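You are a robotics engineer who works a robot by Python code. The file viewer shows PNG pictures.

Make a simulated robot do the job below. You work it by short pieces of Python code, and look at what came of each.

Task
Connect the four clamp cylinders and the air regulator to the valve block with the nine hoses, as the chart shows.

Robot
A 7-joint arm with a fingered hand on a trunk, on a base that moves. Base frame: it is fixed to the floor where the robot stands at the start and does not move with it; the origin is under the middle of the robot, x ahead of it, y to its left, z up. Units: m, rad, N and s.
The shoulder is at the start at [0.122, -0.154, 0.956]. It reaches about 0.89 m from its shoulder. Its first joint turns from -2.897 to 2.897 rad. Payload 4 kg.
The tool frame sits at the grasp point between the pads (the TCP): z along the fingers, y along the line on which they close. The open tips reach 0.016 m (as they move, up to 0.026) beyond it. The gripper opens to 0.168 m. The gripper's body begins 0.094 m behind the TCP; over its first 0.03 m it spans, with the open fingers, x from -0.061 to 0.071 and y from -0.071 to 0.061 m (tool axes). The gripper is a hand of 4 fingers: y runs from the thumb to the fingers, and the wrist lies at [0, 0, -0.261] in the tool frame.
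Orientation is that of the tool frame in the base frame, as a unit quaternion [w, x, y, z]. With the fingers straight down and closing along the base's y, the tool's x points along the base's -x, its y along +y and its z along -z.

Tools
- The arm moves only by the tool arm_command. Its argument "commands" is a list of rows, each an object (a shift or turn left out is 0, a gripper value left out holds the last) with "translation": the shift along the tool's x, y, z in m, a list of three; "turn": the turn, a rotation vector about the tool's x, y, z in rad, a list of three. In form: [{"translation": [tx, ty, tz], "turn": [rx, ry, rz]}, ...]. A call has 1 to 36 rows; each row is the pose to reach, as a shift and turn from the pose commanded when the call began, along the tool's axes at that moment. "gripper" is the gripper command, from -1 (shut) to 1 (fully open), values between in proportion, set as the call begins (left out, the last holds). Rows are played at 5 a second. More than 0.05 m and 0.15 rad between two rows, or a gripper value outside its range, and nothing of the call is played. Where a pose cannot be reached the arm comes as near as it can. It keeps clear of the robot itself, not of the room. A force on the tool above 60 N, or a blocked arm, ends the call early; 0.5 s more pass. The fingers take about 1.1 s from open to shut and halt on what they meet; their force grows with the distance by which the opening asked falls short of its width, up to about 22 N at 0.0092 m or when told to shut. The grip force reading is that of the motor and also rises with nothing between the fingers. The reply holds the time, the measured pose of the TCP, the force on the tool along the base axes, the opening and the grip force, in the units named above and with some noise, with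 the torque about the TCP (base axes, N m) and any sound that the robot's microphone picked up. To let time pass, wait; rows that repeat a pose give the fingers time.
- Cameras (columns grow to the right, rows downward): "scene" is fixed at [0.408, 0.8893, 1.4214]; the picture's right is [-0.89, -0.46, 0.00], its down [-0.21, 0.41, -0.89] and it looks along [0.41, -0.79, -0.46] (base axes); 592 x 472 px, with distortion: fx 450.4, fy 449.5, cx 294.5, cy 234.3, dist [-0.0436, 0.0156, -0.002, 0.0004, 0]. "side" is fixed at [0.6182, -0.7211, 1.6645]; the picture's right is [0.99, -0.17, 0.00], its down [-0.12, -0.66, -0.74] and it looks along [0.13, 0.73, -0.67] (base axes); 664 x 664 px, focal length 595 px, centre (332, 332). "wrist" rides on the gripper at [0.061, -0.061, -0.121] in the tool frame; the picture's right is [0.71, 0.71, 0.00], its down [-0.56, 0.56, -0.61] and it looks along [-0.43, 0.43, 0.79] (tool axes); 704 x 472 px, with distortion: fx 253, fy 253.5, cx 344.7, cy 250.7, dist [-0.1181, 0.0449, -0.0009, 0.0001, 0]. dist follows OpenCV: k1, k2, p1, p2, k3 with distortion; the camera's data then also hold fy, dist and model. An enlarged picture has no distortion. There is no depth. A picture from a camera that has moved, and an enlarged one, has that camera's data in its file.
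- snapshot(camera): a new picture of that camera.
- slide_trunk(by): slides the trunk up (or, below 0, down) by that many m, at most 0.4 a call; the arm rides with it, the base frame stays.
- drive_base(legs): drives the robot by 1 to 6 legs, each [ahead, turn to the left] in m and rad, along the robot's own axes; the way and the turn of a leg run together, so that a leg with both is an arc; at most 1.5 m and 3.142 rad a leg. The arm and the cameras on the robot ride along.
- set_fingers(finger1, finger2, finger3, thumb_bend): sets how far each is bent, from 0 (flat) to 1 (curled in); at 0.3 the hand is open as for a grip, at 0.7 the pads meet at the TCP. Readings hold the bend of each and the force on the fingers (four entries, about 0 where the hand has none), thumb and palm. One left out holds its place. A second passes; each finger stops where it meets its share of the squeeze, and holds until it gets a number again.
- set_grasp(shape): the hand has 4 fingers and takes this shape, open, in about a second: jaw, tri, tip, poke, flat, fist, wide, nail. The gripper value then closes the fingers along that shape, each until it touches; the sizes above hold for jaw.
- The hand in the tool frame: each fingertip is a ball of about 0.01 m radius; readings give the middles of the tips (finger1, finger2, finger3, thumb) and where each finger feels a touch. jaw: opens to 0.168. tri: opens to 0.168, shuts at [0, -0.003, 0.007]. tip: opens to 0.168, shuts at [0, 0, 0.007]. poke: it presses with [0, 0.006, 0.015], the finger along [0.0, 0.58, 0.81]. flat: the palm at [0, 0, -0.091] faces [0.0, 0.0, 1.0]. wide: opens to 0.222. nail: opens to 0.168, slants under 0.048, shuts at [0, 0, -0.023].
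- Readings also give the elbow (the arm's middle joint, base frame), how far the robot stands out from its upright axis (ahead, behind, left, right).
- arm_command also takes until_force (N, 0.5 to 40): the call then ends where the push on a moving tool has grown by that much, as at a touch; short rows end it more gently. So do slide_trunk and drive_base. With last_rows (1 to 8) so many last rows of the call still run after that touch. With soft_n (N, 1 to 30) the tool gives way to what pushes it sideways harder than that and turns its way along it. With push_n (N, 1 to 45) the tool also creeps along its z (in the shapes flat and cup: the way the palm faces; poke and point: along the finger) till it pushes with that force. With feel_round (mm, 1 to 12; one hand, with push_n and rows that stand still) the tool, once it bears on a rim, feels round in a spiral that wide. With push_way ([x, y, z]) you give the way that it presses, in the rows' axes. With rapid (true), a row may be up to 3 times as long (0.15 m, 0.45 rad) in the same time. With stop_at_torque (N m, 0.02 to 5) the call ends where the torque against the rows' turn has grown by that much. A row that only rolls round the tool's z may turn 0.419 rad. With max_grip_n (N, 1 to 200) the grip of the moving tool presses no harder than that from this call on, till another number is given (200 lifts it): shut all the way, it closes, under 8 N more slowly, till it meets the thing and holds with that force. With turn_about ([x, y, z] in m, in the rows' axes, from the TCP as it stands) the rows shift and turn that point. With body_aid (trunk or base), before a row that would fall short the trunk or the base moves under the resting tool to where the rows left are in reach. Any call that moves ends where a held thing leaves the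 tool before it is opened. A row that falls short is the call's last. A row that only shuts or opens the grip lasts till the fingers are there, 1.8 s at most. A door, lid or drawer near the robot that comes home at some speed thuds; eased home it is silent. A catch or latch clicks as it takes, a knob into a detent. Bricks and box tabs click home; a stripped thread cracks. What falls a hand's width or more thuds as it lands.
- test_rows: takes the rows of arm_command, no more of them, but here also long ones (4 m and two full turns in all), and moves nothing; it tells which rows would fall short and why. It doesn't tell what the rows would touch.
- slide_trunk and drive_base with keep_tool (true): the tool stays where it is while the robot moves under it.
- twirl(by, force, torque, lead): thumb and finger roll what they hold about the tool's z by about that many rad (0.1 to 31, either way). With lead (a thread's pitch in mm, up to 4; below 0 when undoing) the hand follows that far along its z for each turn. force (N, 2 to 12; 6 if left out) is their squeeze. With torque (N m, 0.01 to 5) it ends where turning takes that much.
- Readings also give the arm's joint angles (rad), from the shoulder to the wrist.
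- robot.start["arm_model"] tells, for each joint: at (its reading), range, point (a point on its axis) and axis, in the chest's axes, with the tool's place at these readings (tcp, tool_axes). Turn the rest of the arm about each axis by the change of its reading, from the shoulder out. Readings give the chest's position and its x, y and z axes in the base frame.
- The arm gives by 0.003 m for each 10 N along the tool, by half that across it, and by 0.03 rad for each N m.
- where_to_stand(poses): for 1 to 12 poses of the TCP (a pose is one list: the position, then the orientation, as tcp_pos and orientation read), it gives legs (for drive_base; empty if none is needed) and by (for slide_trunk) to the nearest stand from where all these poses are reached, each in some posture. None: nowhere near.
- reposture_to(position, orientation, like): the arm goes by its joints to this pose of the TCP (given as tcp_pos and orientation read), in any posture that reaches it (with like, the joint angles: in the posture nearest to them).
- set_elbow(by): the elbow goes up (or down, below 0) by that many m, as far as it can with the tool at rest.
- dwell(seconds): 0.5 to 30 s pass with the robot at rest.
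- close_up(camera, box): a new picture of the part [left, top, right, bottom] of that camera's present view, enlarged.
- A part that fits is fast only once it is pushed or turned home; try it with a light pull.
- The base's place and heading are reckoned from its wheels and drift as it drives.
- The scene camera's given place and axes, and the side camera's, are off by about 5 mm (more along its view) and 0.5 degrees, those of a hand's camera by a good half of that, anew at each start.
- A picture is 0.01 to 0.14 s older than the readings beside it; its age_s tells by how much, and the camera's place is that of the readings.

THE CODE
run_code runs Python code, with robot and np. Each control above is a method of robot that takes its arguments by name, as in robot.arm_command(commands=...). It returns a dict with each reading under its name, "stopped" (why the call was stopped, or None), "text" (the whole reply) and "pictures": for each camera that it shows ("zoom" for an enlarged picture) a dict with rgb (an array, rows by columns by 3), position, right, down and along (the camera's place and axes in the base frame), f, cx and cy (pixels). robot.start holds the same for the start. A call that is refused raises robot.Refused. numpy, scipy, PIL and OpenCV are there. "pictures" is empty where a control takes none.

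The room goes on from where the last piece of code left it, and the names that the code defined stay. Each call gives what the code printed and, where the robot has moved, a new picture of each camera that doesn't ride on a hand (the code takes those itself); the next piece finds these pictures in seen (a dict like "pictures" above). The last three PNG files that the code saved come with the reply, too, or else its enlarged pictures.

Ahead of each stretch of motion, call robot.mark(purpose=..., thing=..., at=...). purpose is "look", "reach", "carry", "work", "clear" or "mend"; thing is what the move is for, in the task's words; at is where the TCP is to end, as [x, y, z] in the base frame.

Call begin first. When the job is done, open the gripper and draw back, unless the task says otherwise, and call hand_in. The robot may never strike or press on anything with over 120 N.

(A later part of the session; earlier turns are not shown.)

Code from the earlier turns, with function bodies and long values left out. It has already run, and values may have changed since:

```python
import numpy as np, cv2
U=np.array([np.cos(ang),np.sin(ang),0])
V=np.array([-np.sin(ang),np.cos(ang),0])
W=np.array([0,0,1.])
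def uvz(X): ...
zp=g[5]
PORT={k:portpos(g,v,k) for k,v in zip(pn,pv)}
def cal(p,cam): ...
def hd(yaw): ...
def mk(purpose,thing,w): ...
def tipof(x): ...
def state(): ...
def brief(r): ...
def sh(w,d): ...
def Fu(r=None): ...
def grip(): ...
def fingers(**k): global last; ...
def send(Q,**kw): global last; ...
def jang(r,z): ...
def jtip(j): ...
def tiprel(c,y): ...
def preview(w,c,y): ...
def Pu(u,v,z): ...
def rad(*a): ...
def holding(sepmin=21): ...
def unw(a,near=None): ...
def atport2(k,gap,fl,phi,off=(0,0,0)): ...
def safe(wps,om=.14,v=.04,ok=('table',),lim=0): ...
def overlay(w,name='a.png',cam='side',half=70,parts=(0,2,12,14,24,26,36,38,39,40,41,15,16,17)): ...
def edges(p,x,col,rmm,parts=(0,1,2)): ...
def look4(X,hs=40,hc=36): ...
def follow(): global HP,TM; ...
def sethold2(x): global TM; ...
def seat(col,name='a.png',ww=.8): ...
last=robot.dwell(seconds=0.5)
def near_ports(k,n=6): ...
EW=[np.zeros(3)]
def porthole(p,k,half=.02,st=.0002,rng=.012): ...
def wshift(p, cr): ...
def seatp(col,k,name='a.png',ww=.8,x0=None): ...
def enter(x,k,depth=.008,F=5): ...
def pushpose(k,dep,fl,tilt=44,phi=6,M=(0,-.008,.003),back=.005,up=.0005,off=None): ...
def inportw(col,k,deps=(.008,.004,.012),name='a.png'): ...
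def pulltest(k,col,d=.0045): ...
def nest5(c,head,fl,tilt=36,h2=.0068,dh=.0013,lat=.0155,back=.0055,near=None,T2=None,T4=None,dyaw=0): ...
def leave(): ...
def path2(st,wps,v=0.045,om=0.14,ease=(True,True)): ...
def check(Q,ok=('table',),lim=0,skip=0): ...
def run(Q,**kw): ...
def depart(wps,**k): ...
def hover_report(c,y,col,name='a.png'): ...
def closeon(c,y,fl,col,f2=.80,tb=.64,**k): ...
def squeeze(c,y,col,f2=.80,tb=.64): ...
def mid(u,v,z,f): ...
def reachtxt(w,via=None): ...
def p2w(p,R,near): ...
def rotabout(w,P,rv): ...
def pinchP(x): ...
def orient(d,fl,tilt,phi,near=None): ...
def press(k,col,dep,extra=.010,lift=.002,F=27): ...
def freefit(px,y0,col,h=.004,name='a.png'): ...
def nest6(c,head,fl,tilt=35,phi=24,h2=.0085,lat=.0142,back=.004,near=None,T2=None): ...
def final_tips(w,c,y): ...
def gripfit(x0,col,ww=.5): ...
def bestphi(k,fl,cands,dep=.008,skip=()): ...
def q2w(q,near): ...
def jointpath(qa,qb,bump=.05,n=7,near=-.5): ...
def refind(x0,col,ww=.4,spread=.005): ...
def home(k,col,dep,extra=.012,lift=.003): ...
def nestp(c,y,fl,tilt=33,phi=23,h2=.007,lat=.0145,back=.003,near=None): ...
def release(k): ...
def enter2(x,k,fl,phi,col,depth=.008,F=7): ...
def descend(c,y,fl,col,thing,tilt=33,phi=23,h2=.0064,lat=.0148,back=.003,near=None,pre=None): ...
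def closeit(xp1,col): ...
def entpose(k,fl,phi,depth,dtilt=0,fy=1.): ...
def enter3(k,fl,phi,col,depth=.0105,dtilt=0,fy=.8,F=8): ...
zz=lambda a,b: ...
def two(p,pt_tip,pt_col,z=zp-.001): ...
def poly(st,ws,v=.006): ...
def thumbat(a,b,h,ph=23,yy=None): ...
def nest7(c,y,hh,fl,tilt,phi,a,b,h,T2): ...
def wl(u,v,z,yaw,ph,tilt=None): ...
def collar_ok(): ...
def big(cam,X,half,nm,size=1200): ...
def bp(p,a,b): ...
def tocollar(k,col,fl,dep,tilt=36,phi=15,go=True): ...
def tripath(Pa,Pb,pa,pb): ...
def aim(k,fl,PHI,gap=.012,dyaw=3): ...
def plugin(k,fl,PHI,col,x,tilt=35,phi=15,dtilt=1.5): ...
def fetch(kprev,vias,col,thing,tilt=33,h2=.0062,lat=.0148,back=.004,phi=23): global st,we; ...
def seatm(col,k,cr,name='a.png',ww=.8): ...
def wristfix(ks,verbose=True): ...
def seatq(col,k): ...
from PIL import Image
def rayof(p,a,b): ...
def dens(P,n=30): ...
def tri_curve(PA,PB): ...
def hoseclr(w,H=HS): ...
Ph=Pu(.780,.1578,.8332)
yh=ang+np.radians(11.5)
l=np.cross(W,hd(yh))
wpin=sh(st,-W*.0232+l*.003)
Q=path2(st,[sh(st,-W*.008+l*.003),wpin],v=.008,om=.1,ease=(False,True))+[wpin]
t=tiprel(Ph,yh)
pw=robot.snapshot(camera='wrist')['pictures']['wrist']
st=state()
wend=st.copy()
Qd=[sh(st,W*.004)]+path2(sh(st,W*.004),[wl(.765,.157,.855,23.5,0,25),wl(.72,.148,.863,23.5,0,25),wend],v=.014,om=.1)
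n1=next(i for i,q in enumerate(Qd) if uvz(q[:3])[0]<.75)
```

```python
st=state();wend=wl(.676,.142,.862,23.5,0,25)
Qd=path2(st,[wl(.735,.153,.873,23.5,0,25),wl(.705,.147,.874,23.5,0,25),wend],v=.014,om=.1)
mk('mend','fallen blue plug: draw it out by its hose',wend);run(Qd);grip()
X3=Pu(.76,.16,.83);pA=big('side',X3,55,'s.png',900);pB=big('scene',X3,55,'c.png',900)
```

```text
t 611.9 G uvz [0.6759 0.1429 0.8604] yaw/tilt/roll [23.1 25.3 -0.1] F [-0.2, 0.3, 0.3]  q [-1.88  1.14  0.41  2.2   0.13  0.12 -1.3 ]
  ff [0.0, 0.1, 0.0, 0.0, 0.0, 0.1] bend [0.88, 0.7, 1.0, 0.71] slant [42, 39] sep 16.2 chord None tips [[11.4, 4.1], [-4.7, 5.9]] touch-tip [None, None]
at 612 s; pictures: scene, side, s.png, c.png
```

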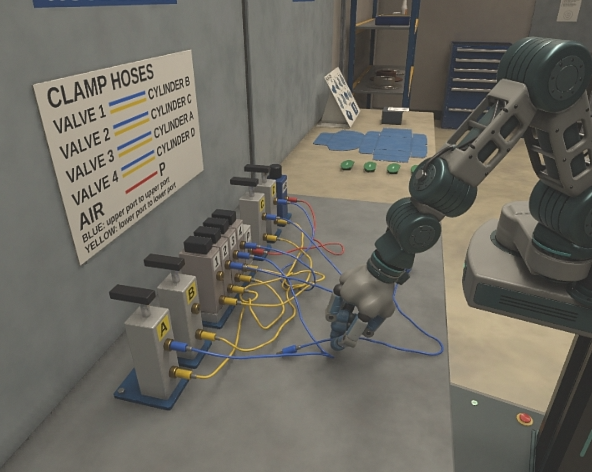

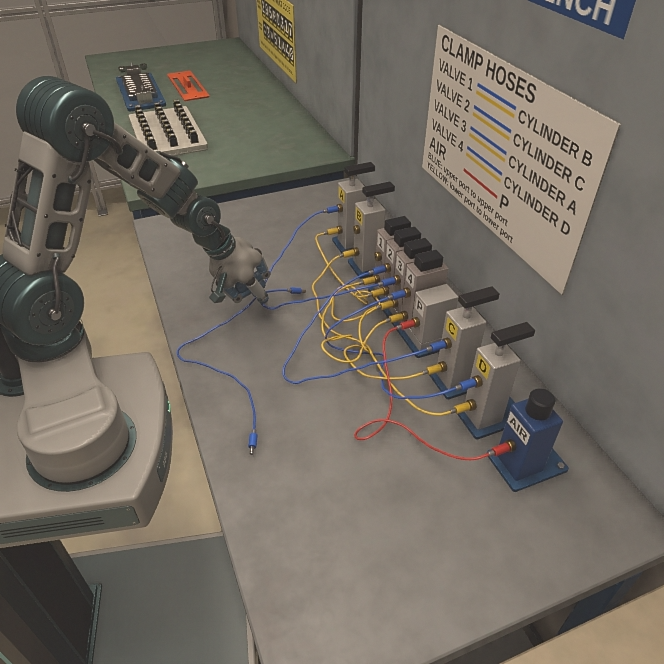

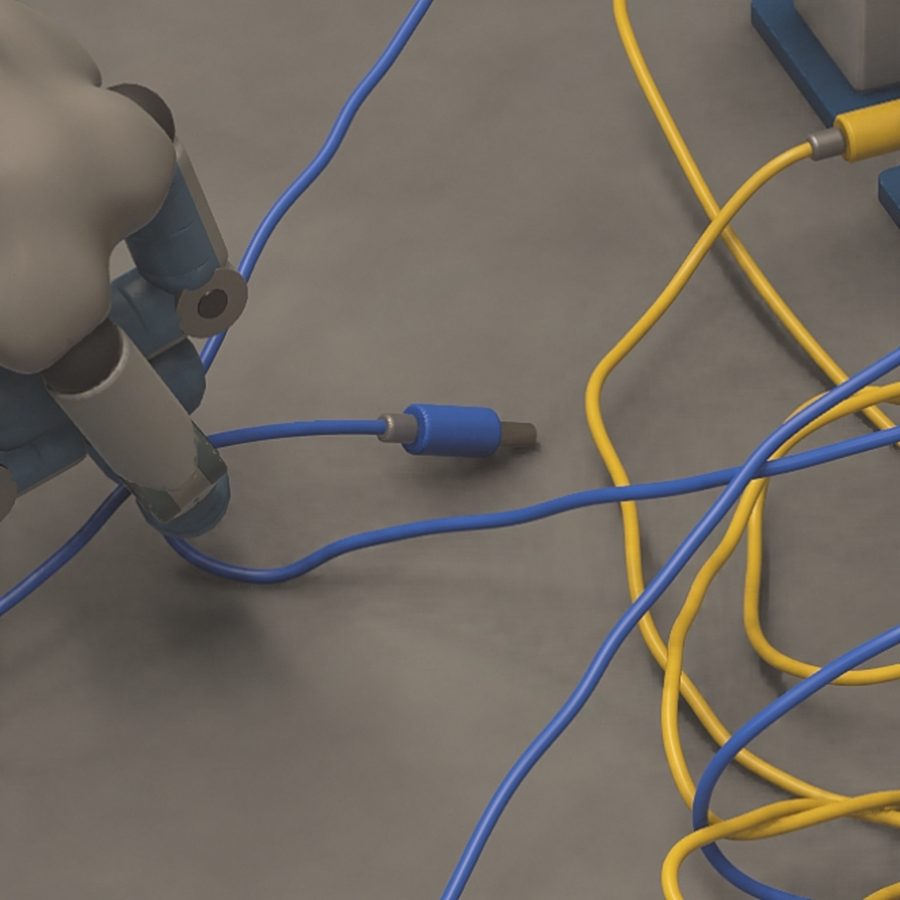

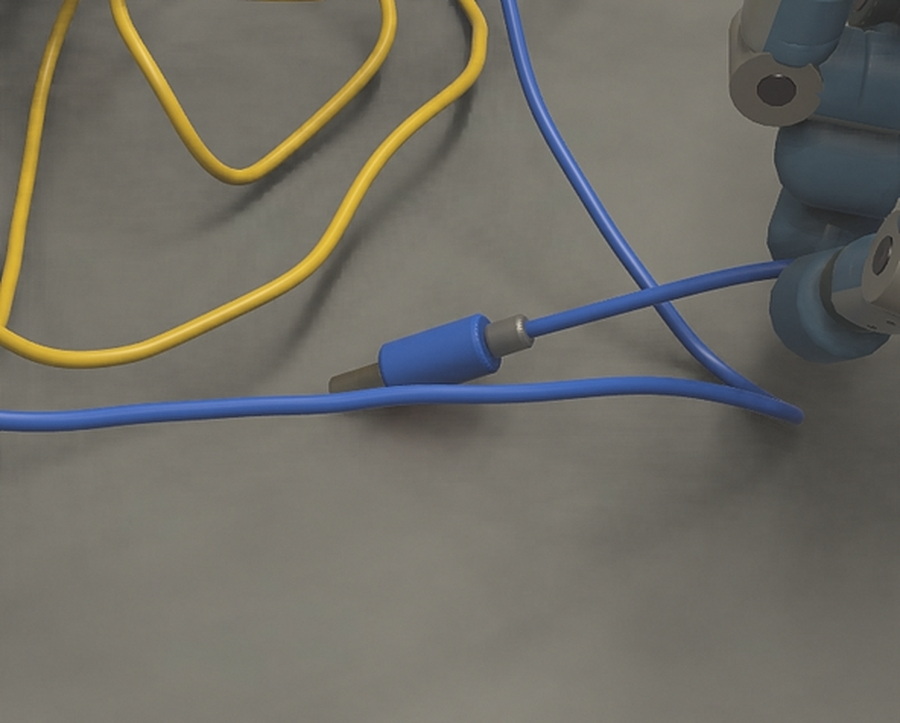

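```python
mk('mend','fallen blue plug: let go of its hose',state());fingers(finger2=.66,thumb_bend=.585)
pA=big('side',X3,55,'s.png',900);pB=big('scene',X3,55,'c.png',900)
pS=cal(robot.snapshot(camera='side')['pictures']['side'],'side')
xp=freefit((297,292),20,'B',.002,'a.png')
```

```text
ff [0.0, 0.0, 0.1, 0.0, 0.1, 0.0] bend [0.88, 0.66, 1.0, 0.58] slant [37, 32] sep 52.1 chord None tips [[18.2, 7.1], [-33.9, 6.8]] touch-tip [None, None]
[0.7642 0.1597 0.8259] [24.9 -0.1] [93, 99] over bench -0.9
at 613 s; pictures: scene, side, s.png, c.png, a.png
```

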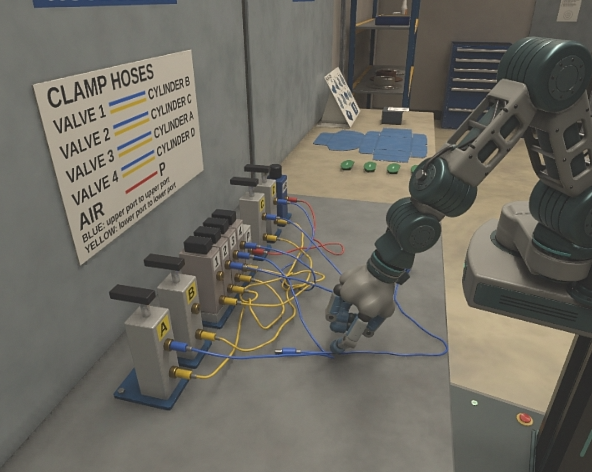

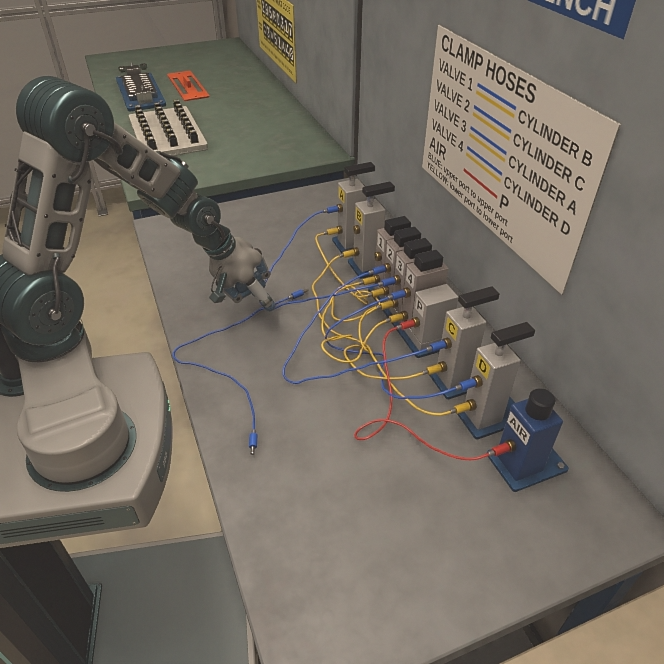

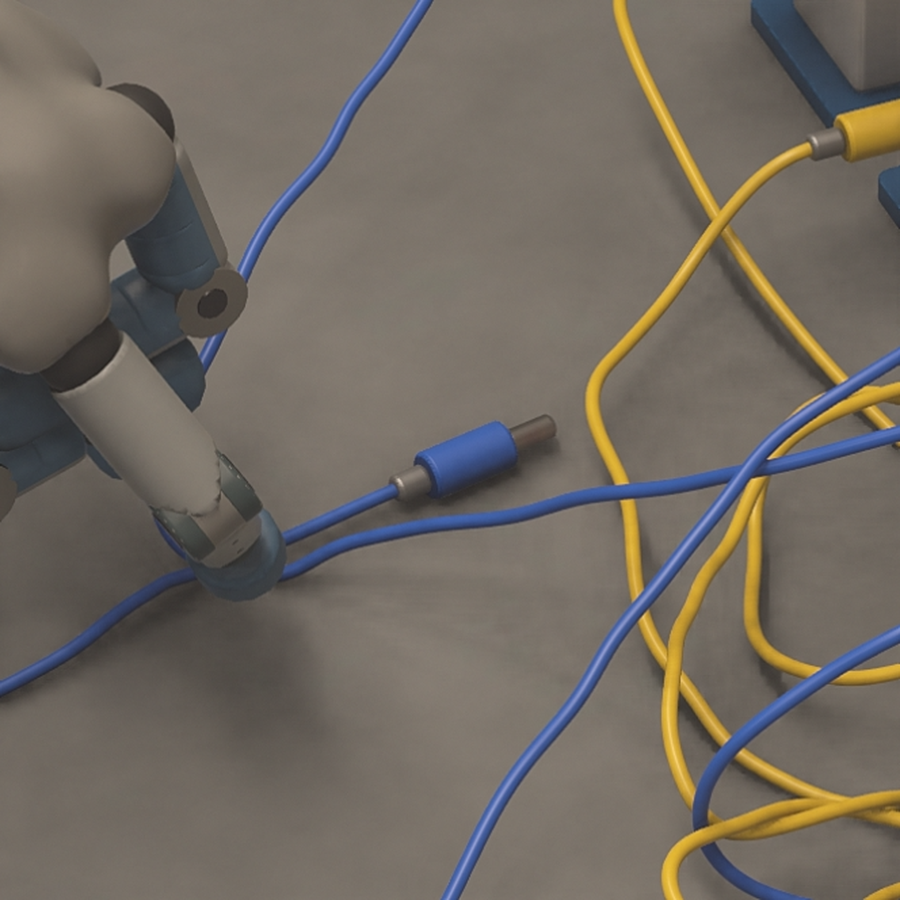

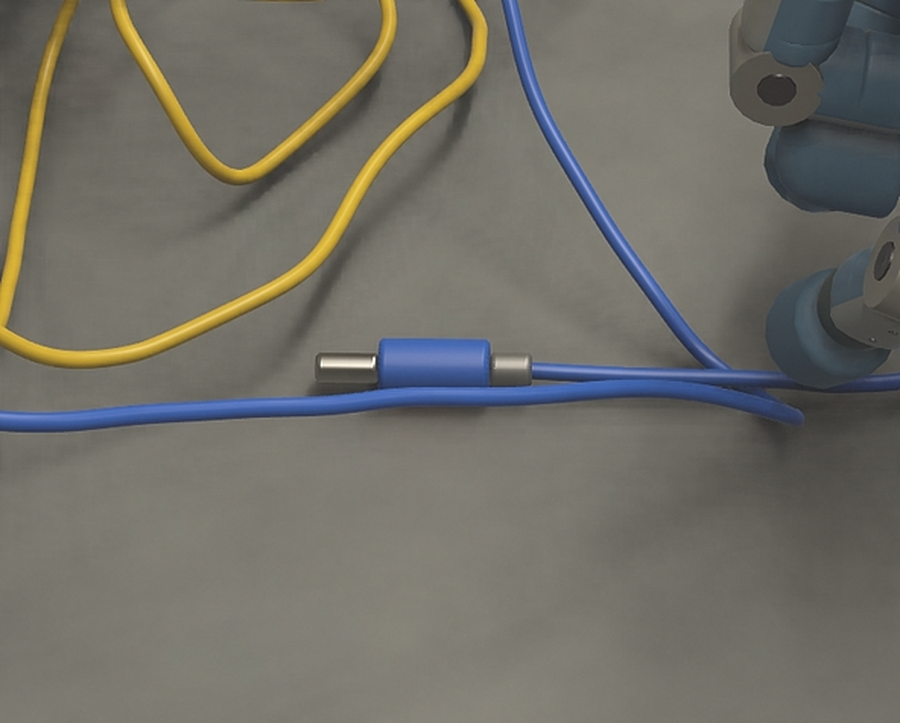

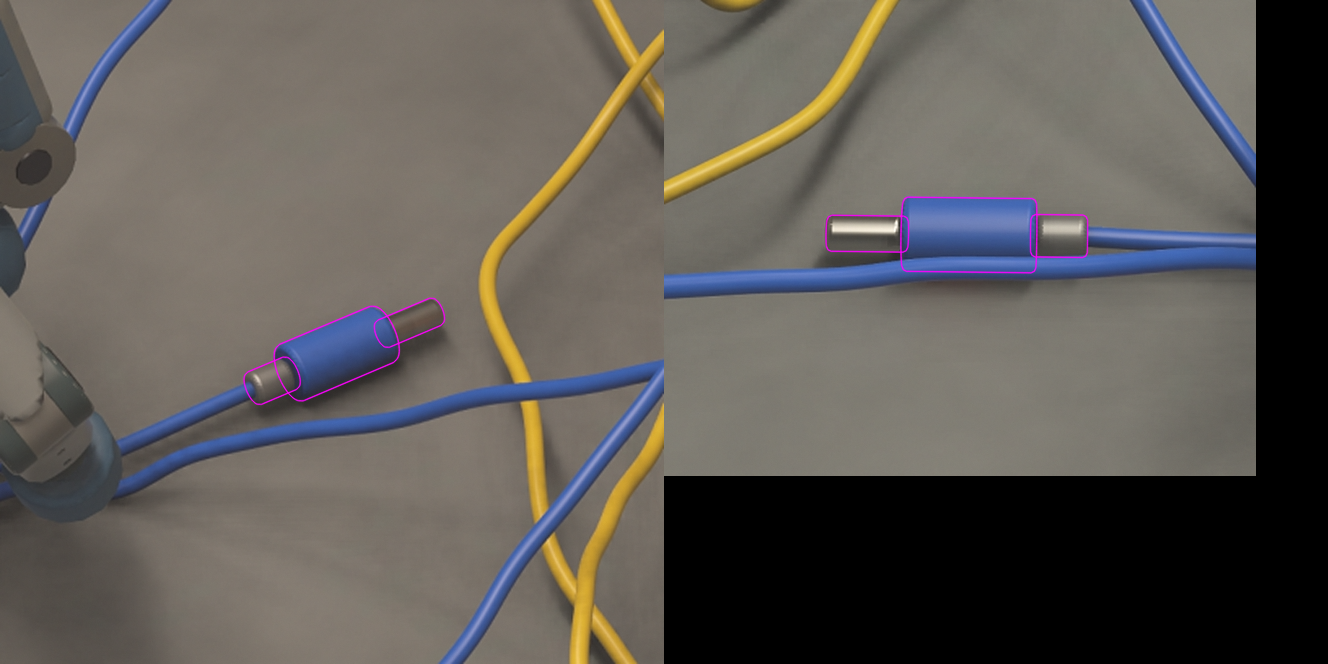

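```python
c,y=xp[:3].copy(),xp[3];c[2]=zp;wn=nestp(c,y,0,near=.4);wh=sh(wn,W*.025);st=state();we=wh
Q=path2(st,[mid(.70,.150,.885,.3),mid(.745,.168,.88,.8),wh],v=.018,om=.12)
print([hoseclr(q) for q in Q[::2]],hoseclr(wn))
if check(Q):
    mk('mend','fallen blue plug: reach for it',wh);run(Q)
    fingers(finger2=.82,thumb_bend=.585)
    ps,x=hover_report(c,y,'B','b.png')
```

```text
[{'Au': (7, 12), '3u': (36, 36), 'Bl': (110, 36)}, {'Au': (9, 12), '3u': (34, 36), 'Bl': (95, 36)}, {'Au': (3, 13), '3u': (30, 36), 'Bl': (72, 36)}, {'Au': (-5, 15), '3u': (26, 37), 'Bl': (47, 36)}, {'Au': (-2, 2), '3u': (26, 37), 'Bl': (37, 36)}] {'Au': (-12, 9), '3u': (17, 40), 'Bl': (28, 36)}
9 every row is in reach {}
t 615.5 G uvz [0.7655 0.1739 0.8481] yaw/tilt/roll [31.6 32.7 22.9] F [-0.2, 0.0, 0.3]  q [-1.86  0.85  0.82  1.71  0.62  0.22 -1.26]
  ff [0.0, 0.0, 0.0, 0.0, 0.1, 0.0] bend [0.88, 0.78, 1.0, 0.58] slant [55, 32] sep 31.6 chord None tips [[-5.1, -6.2], [-33.9, 6.8]] touch-tip [None, None]
plug moved [-0.04   -0.0545 -0.6879] 0.4 [57, 46, 10] tips [[-3.7, 13.1, 32.9], [1.4, -18.1, 32.8]]
at 617 s; pictures: scene, side, b.png
```

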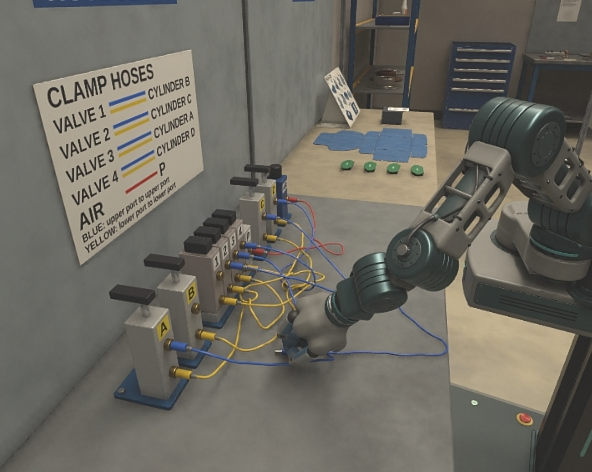

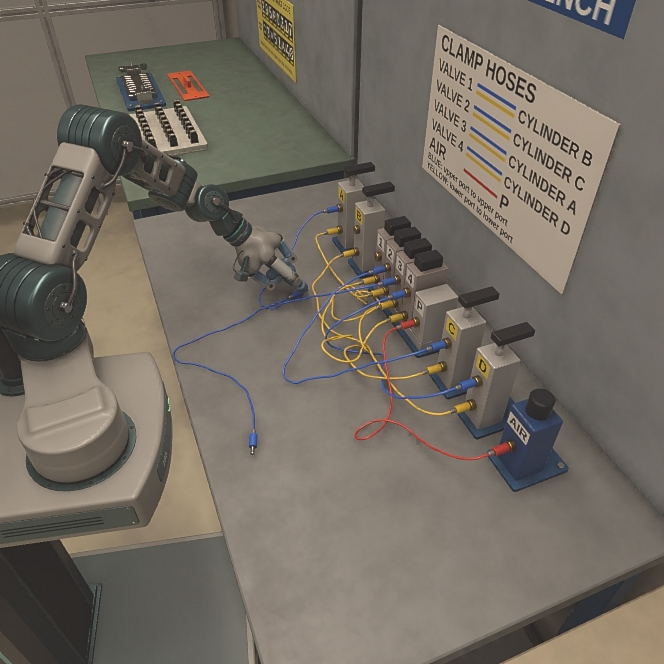

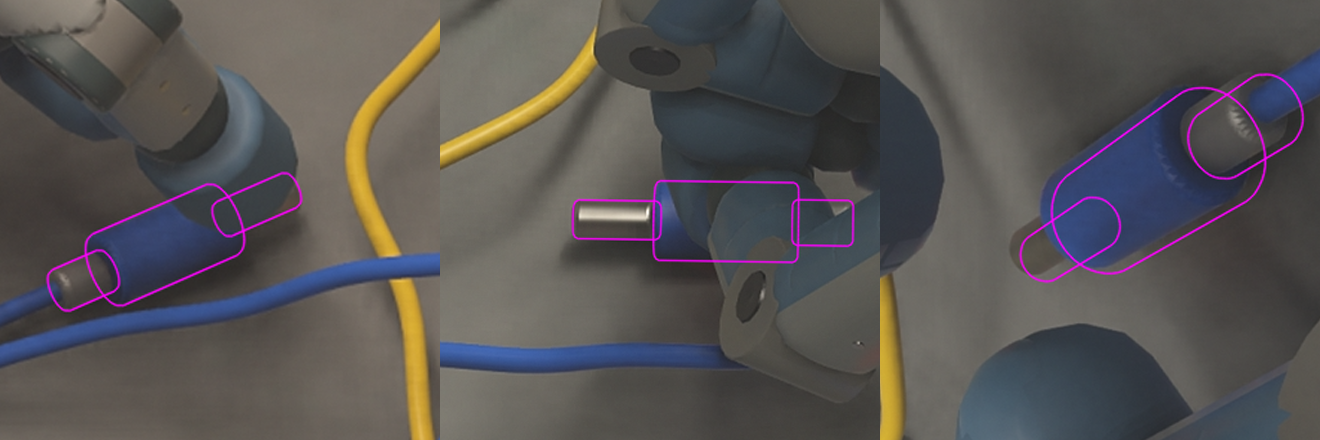

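```python
xp1=descend(c,y,0,'B','fallen blue plug for cylinder B upper port',tilt=33,phi=23,h2=.0062,lat=.0143,back=.004)
x=None if xp1 is None else closeit(xp1,'B')
print(x)
```

```text
6 every row is in reach {'table': (-0.4, 4, 12)}
t 618.4 G uvz [0.7648 0.1748 0.8206] yaw/tilt/roll [31.  33.4 22.9] F [-0.6, -0.4, -0.2]  q [-1.85  0.83  0.89  1.69  0.62  0.17 -1.22]
[-0.7 -0.3 -0.2] [6.3 5.4] [[-4.3, 15.2, 6.3], [0.6, -17.1, 5.4]]
  ff [0.1, 0.0, 0.1, 0.0, 0.0, 0.0] bend [0.88, 0.78, 1.0, 0.58] slant [56, 32] sep 32.7 chord None tips [[-4.4, -7.3], [-33.9, 6.8]] touch-tip [None, None]
[0.7647 0.158  0.8263] [26.  -1.7] [36, 34, 58]
[[-4.1, 17.1, 6.7], [0.2, -15.3, 5.9]]
  ff [0.0, 13.8, 0.0, 0.1, 15.4, 0.0] bend [0.88, 0.78, 1.0, 0.63] slant [56, 34] sep 27.7 chord 15.7 tips [[-2.6, -7.0], [-26.4, 7.2]] touch-tip [[3.0, -2.5, 8.4], [0.8, 6.9, 0.3]]
F [-0.3 -1.   3.1] plug moved [-0.1  3.8 -0.4] [ 3.9 -0.3] [30, 39, 57] tips [[-2.4, 15.2, 9.4], [-0.5, -12.3, 5.9]] tipz [8.5 5.1] [{'ax': (-1.1), 'rad': (9.8), 'ang': 12}, {'ax': (0.3), 'rad': (6.7), 'ang': 26}]
HP [ 0.0031 -0.013   0.0073] HDIR [-0.8317  0.2021  0.5171]
[ 0.7144  0.3168  0.8259  0.5224 -0.0055]
at 620 s; pictures: scene, side, a.png
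```

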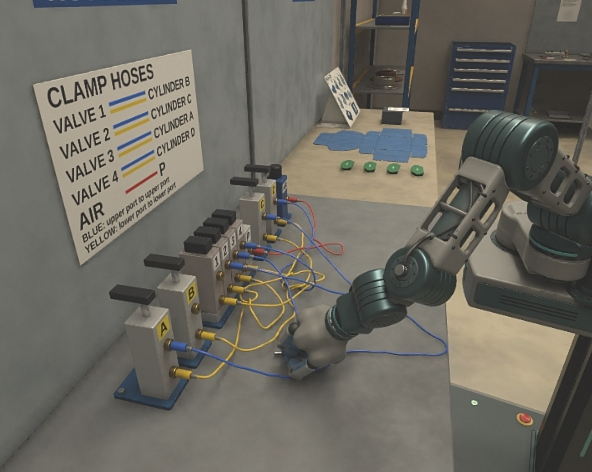

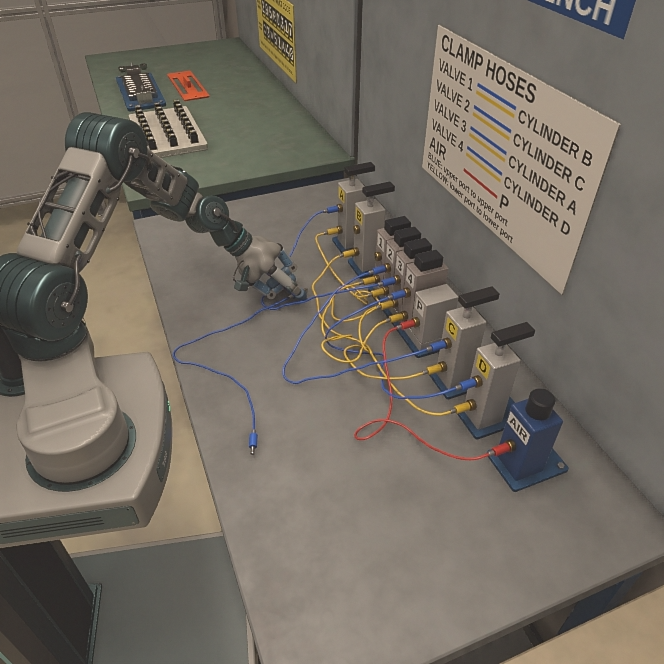

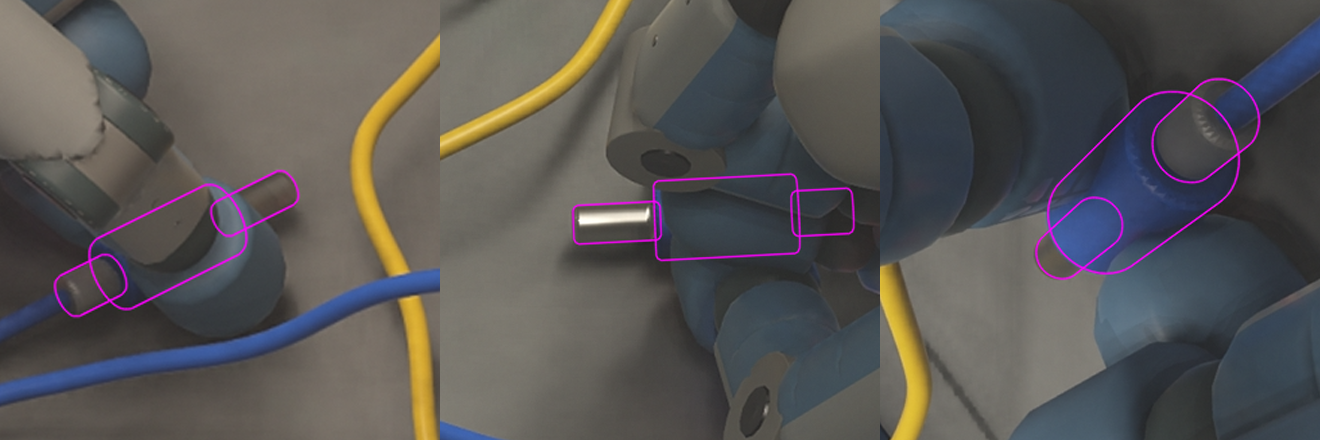

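```python
X4=Pu(.74,.19,.85);pA=big('side',X4,55,'s.png',900);pB=big('scene',X4,60,'c.png',900)
pw=robot.snapshot(camera='wrist')['pictures']['wrist'];Image.fromarray(pw['rgb']).resize((1408,944),Image.LANCZOS).save('a.png')
```

```text
at 620 s; pictures: s.png, c.png, a.png
```

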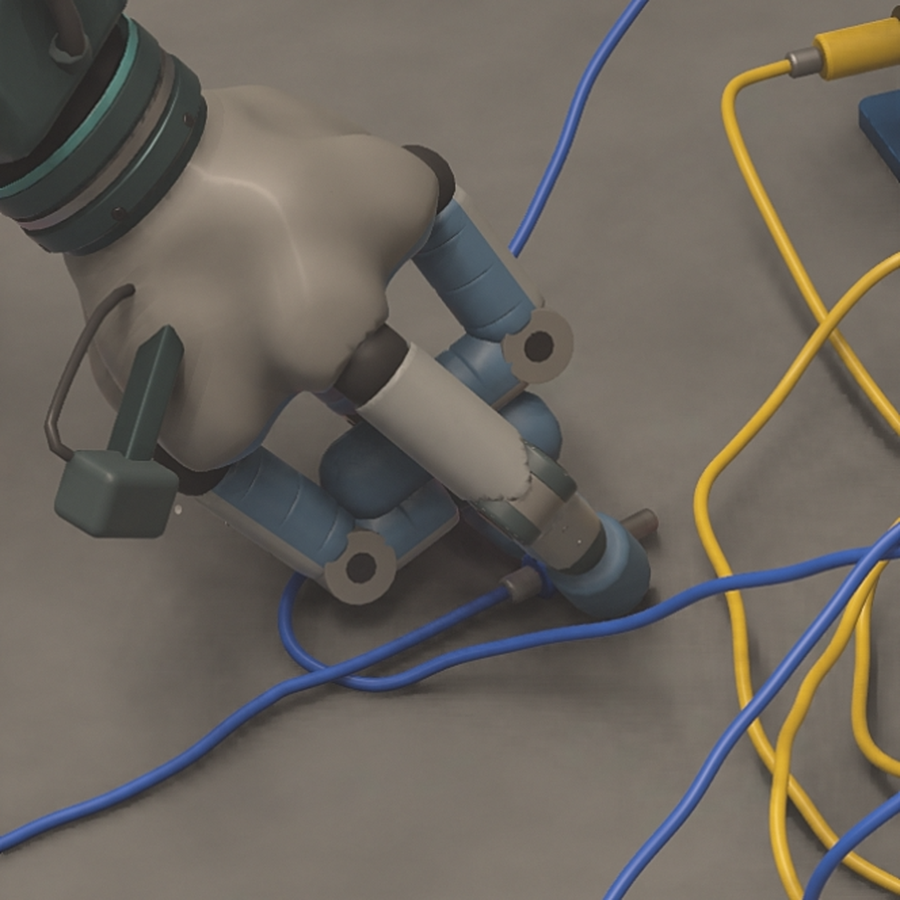

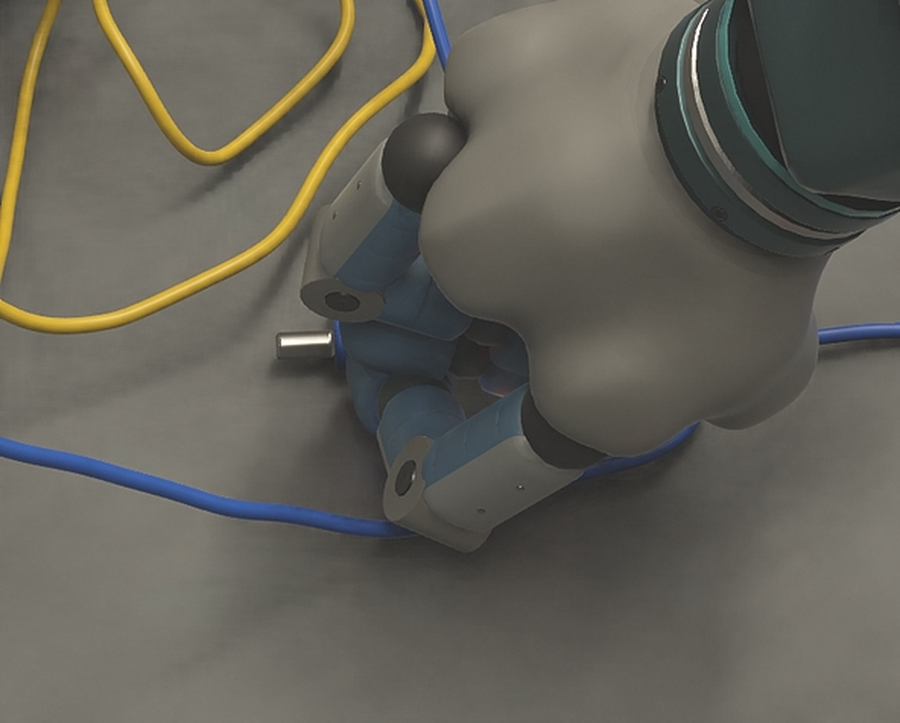

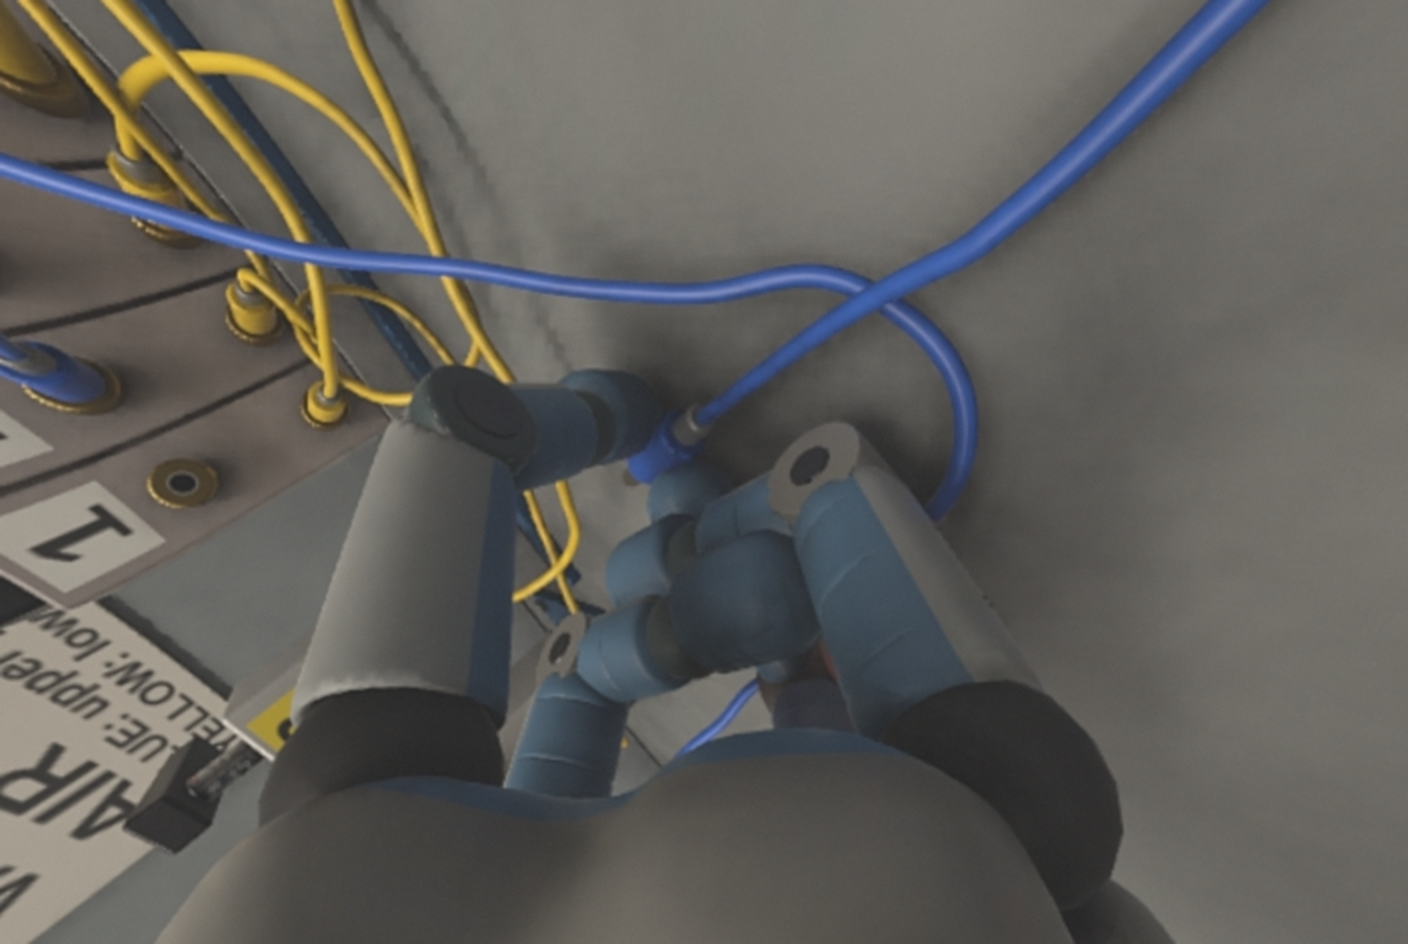

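```python
k='Bu';PHI=10;st=state();we=aim(k,0,PHI,gap=.011,dyaw=3);pre=[sh(st,W*.004),sh(st,W*.014)]
ws=[mid(.772,.177,.88,.25),mid(.81,.197,.925,.75),sh(we,-U*.022+W*.002),we]
Q=pre+path2(pre[-1],ws,v=.02,om=.1);print(np.degrees(we[3:6]).round(1),reachtxt(atport2(k,-.016,0,PHI),ws))
if check(Q,skip=2):
    mk('carry','blue hose plug to cylinder B upper port',we);run(Q);grip()
    if holding(): ps,x=seatq('B',k)
```

```text
[ 8.7 33.2 10. ] every row is in reach
14 every row is in reach {}
t 623.4 G uvz [0.8851 0.2144 0.9305] yaw/tilt/roll [ 8.8 33.4 10. ] F [0.3, 0.0, 0.5]  q [-1.48  0.49  0.95  1.04  0.75  0.71 -1.32]
  ff [0.0, 12.9, 0.0, 0.1, 12.3, 0.1] bend [0.88, 0.77, 1.0, 0.63] slant [55, 35] sep 26.2 chord 14.3 tips [[-2.0, -5.7], [-24.7, 7.3]] touch-tip [[4.9, -2.9, 9.2], [0.5, 6.7, -0.3]]
ports ['1u'] resid [0.] hand error uvz [-0.7 -0.8 -0.4] deg [ 0.01  0.   -0.03]
[34, 15, 61] depth/left/up [-9.9  0.5  1.2] yaw/pitch [0.5 2.5]
at 623 s; pictures: scene, side, a.png
```

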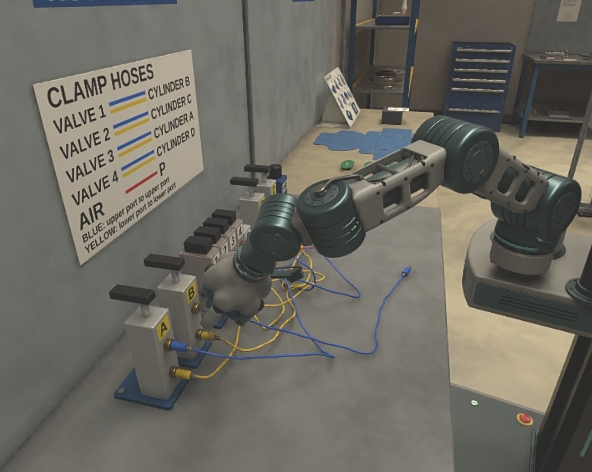

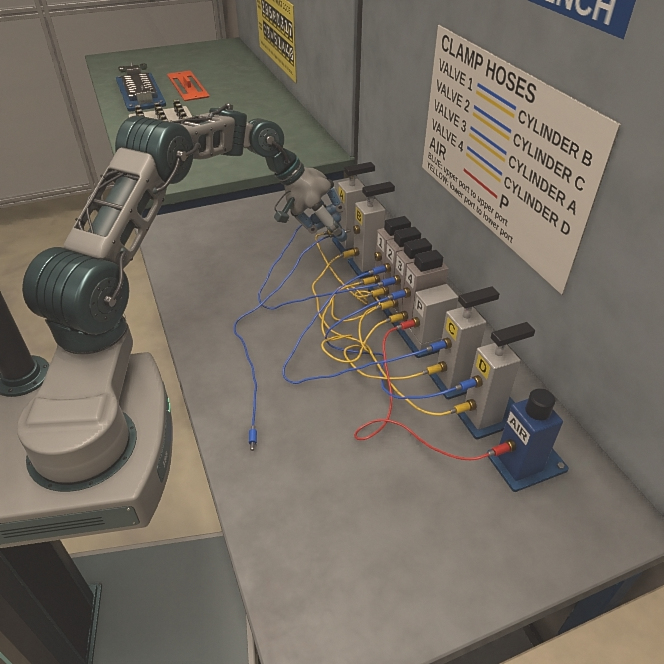

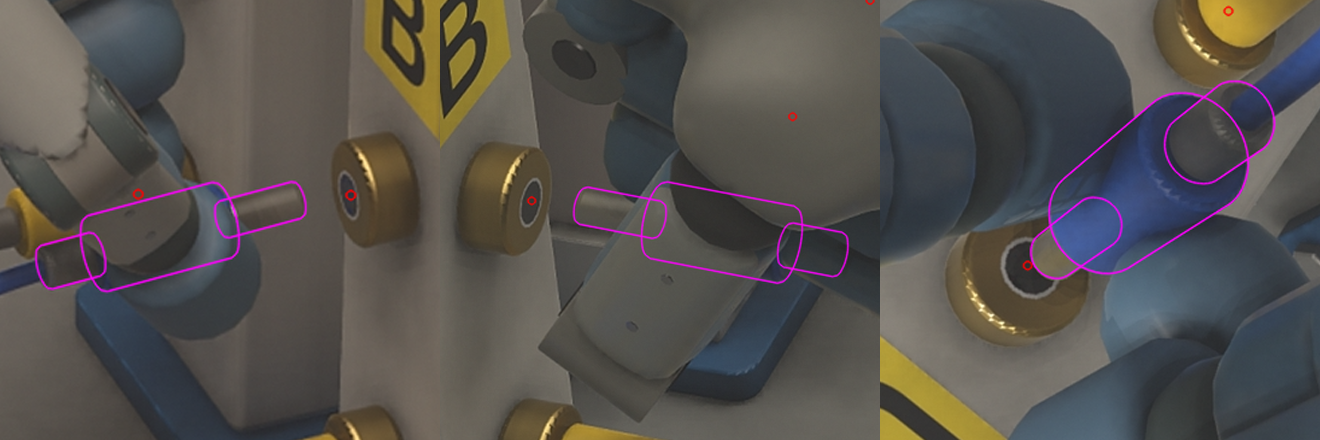

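```python
sethold2(np.r_[x[:3]-EW[0],x[3:]])
e_=uvz(tipof(x)-PORT[k]);st=state()
w1=sh(st,U*(-.0022-e_[0])-V*e_[1]-W*e_[2])
mk('work','blue hose plug into port Bu',w1);send([(st+w1)/2,w1,w1],until_force=4);brief(last);grip()
ps,x=seatq('B',k)
```

```text
t 624.2 G uvz [0.8935 0.2141 0.9294] yaw/tilt/roll [ 8.5 33.4 10.1] F [0.7, 1.2, 0.6]  q [-1.45  0.46  0.97  1.    0.77  0.73 -1.34]
  ff [0.1, 12.9, 0.0, 0.0, 12.4, 0.0] bend [0.88, 0.77, 1.0, 0.63] slant [55, 35] sep 26.2 chord 13.5 tips [[-2.0, -5.7], [-24.7, 7.3]] touch-tip [[3.8, -3.6, 8.4], [1.1, 6.8, 0.2]]
ports ['1u'] resid [0.] hand error uvz [-0.   0.4 -0.6] deg [0.02 0.   0.  ]
[24, 16, 60] depth/left/up [-2.5  0.1  0.3] yaw/pitch [0.2 2.1]
at 624 s; pictures: scene, side, a.png
```

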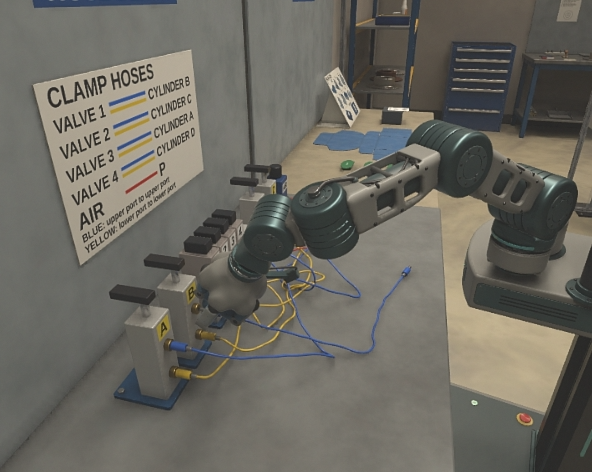

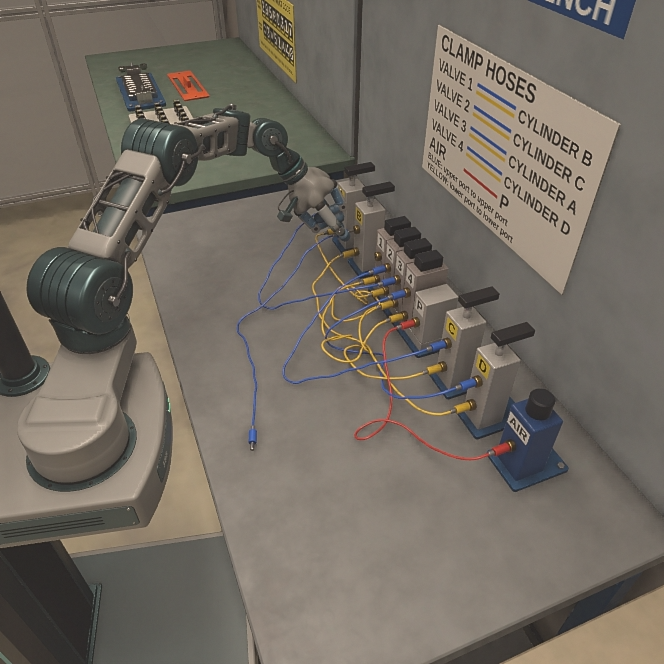

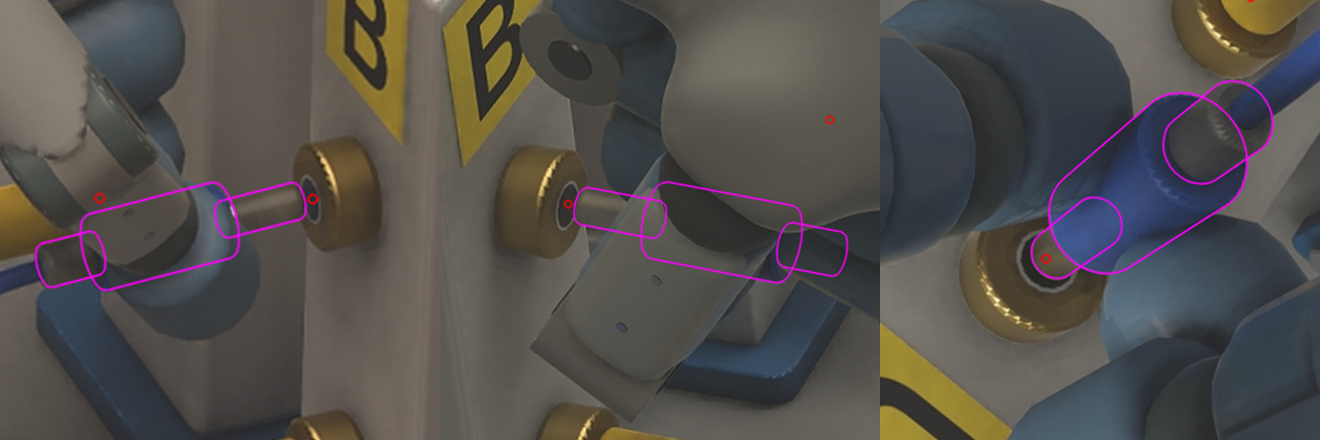

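```python
sethold2(np.r_[x[:3]-EW[0],x[3:]])
Q=[sh(w1,U*d_) for d_ in (.002,.004,.006,.008,.010,.012,.0138)]
if check(Q,ok=('table','port '+k),lim=-2.5):
    mk('work','blue hose plug into port Bu',Q[-1]);send(Q,until_force=7);brief(last);grip();print(Fu())
    ps,x=inportw('B',k)
```

```text
7 every row is in reach {'B': (7.0, 6, 26), 'port Bu': (7.4, 6, 36)}
t 626.0 G uvz [0.9043 0.2146 0.9299] yaw/tilt/roll [ 8.5 33.3  9.6] F [-4.9, -1.8, 0.1]  q [-1.4   0.42  1.    0.95  0.76  0.74 -1.35]
  ff [0.0, 12.8, 0.0, 0.1, 12.6, 0.0] bend [0.88, 0.77, 1.0, 0.63] slant [55, 35] sep 26.2 chord 14.1 tips [[-2.0, -5.7], [-24.7, 7.3]] touch-tip [[2.8, -2.5, 8.2], [0.8, 7.0, -0.5]]
[-5.2 -0.7  0.1]
ports ['1u'] resid [0.] hand error uvz [-0.5 -0.5 -0.5] deg [ 0.01  0.   -0.02]
[26, 9, 50] depth/left/up [8.  0.6 0.1] yaw/pitch [0.5 3.3]
at 626 s; pictures: scene, side, a.png
```

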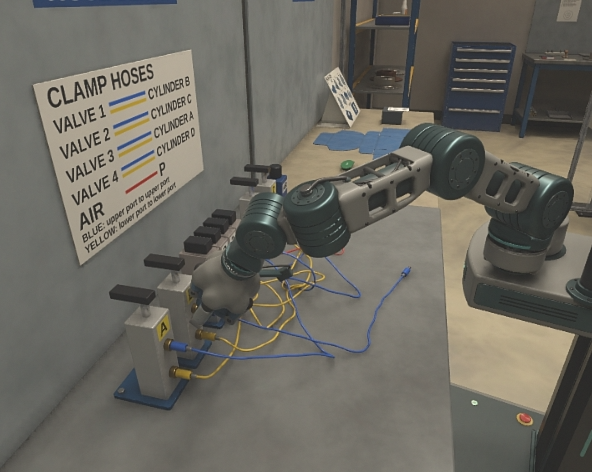

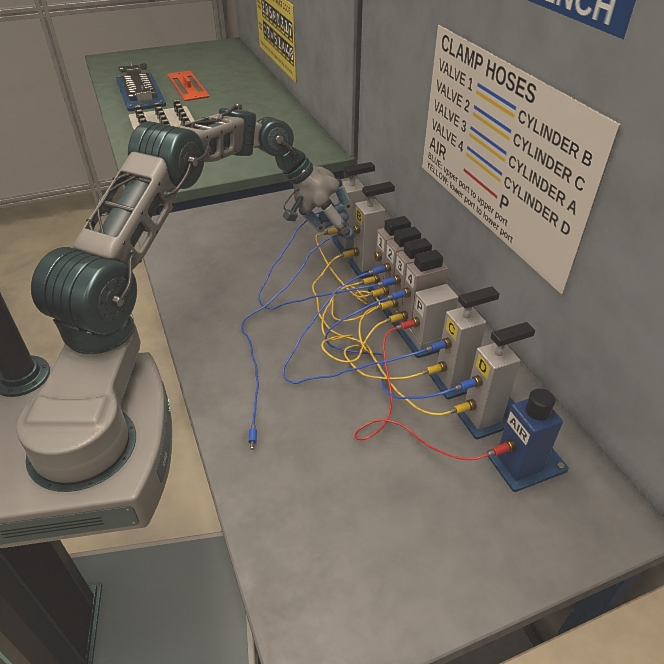

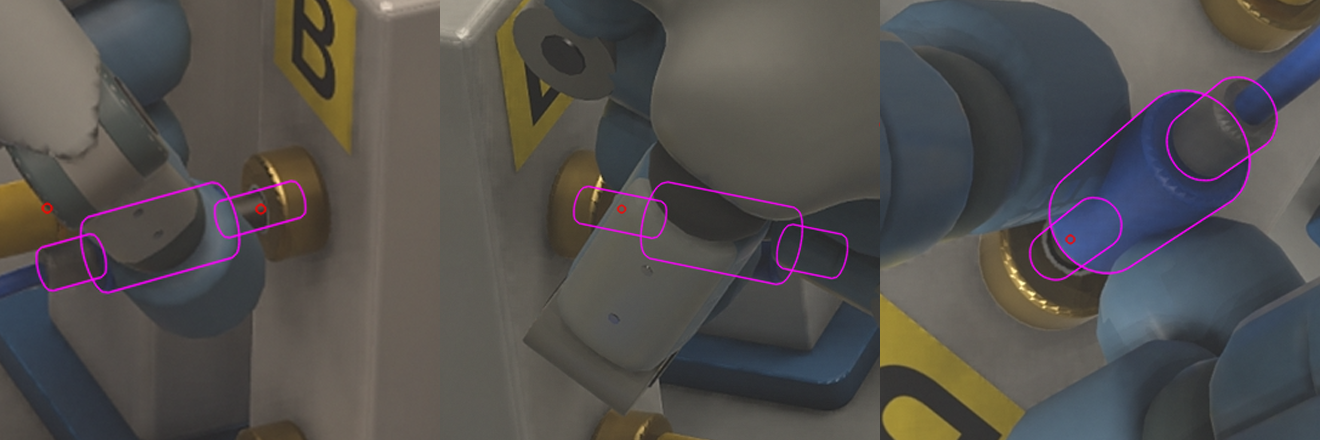

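```python
dep=uvz(tipof(x)-PORT[k])[0]
dep2=tocollar(k,'B',0,dep,35,PHI);print(dep2,collar_ok())
if dep2 is not None and collar_ok(): ok=home(k,'B',dep2,lift=.003);print(ok)
```

```text
end clearance {}
  ff [0.1, 1.0, 0.1, 0.0, 0.0, 0.0] bend [0.88, 0.74, 1.0, 0.6] slant [46, 33] sep 32.5 chord None tips [[2.0, 1.4], [-30.0, 7.1]] touch-tip [[-0.7, -7.9, 2.6], None]
ports ['1u'] resid [0.] hand error uvz [-0.2  0.4 -0.9] deg [ 0.03  0.   -0.01]
[22, 6, 86] depth/left/up [8.  1.  0.2] yaw/pitch [3.7 2.8]
5 every row is in reach {}
t 629.0 G uvz [0.8838 0.2146 0.9287] yaw/tilt/roll [11.2 35.4 10.1] F [-0.3, 0.4, 0.2]  q [-1.54  0.57  0.92  1.12  0.7   0.62 -1.31]
[-0.2  0.5  0.2] pose error [-1.3 -0.7  2. ] [[-20.0, 14.4, 1.3], [-19.6, -18.2, 1.9]]
  ff [0.0, 14.6, 0.0, 0.1, 16.3, 0.0] bend [0.88, 0.75, 1.0, 0.67] slant [49, 34] sep 21.0 chord 11.6 tips [[0.5, -1.1], [-17.9, 9.1]] touch-tip [[-4.4, -1.8, 10.3], [-3.3, 5.2, 1.3]]
[-2.1 -1.5  1.6]
ports ['1u'] resid [0.] hand error uvz [-0.2  0.6 -1.2] deg [0.03 0.01 0.  ]
[17, 23, 25] depth/left/up [7.8 0.5 0.5] yaw/pitch [-2.1  4.5]
[[-22.0, 11.4, 5.1], [-18.9, -8.6, -0.8]]
0.00801773856922181 True
t 632.2 G uvz [0.893  0.2118 0.9358] yaw/tilt/roll [11.3 35.1 11.2] F [-15.4, -6.5, 3.3]  q [-1.48  0.5   0.95  1.05  0.74  0.67 -1.35]
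  >> ['heard: snap']
  ff [0.1, 10.1, 0.0, 0.1, 17.4, 0.0] bend [0.88, 0.77, 1.0, 0.66] slant [53, 35] sep 21.4 chord 11.3 tips [[-2.6, -4.2], [-20.3, 7.8]] touch-tip [[5.3, -3.2, 11.3], [-1.2, 6.1, 3.3]]
[-16.4  -3.2   3.3]
ports ['1u'] resid [0.] hand error uvz [ 0.1  0.5 -0.2] deg [0.01 0.   0.01]
[15, 23, 30] depth/left/up [14.8  0.6 -0.2] yaw/pitch [ 1.3 -0.4]
[[-20.4, 8.7, 13.9], [-15.8, -11.0, 7.1]]
pull [ 1.1 -1.5  0.4] [0.0, 0.1, 0.0, 0.0, 0.0, 0.0] stopped in row 5: the held thing left the tool; the commanded pose is now the measured one
ports ['1u'] resid [0.] hand error uvz [ 0.3  0.9 -0.3] deg [0.01 0.   0.02]
[35, 43, 16] depth/left/up [14.7  0.2  0.4] yaw/pitch [-0.9  1.9]
DONE Bu 17
True
at 633 s; pictures: scene, side, a.png
```

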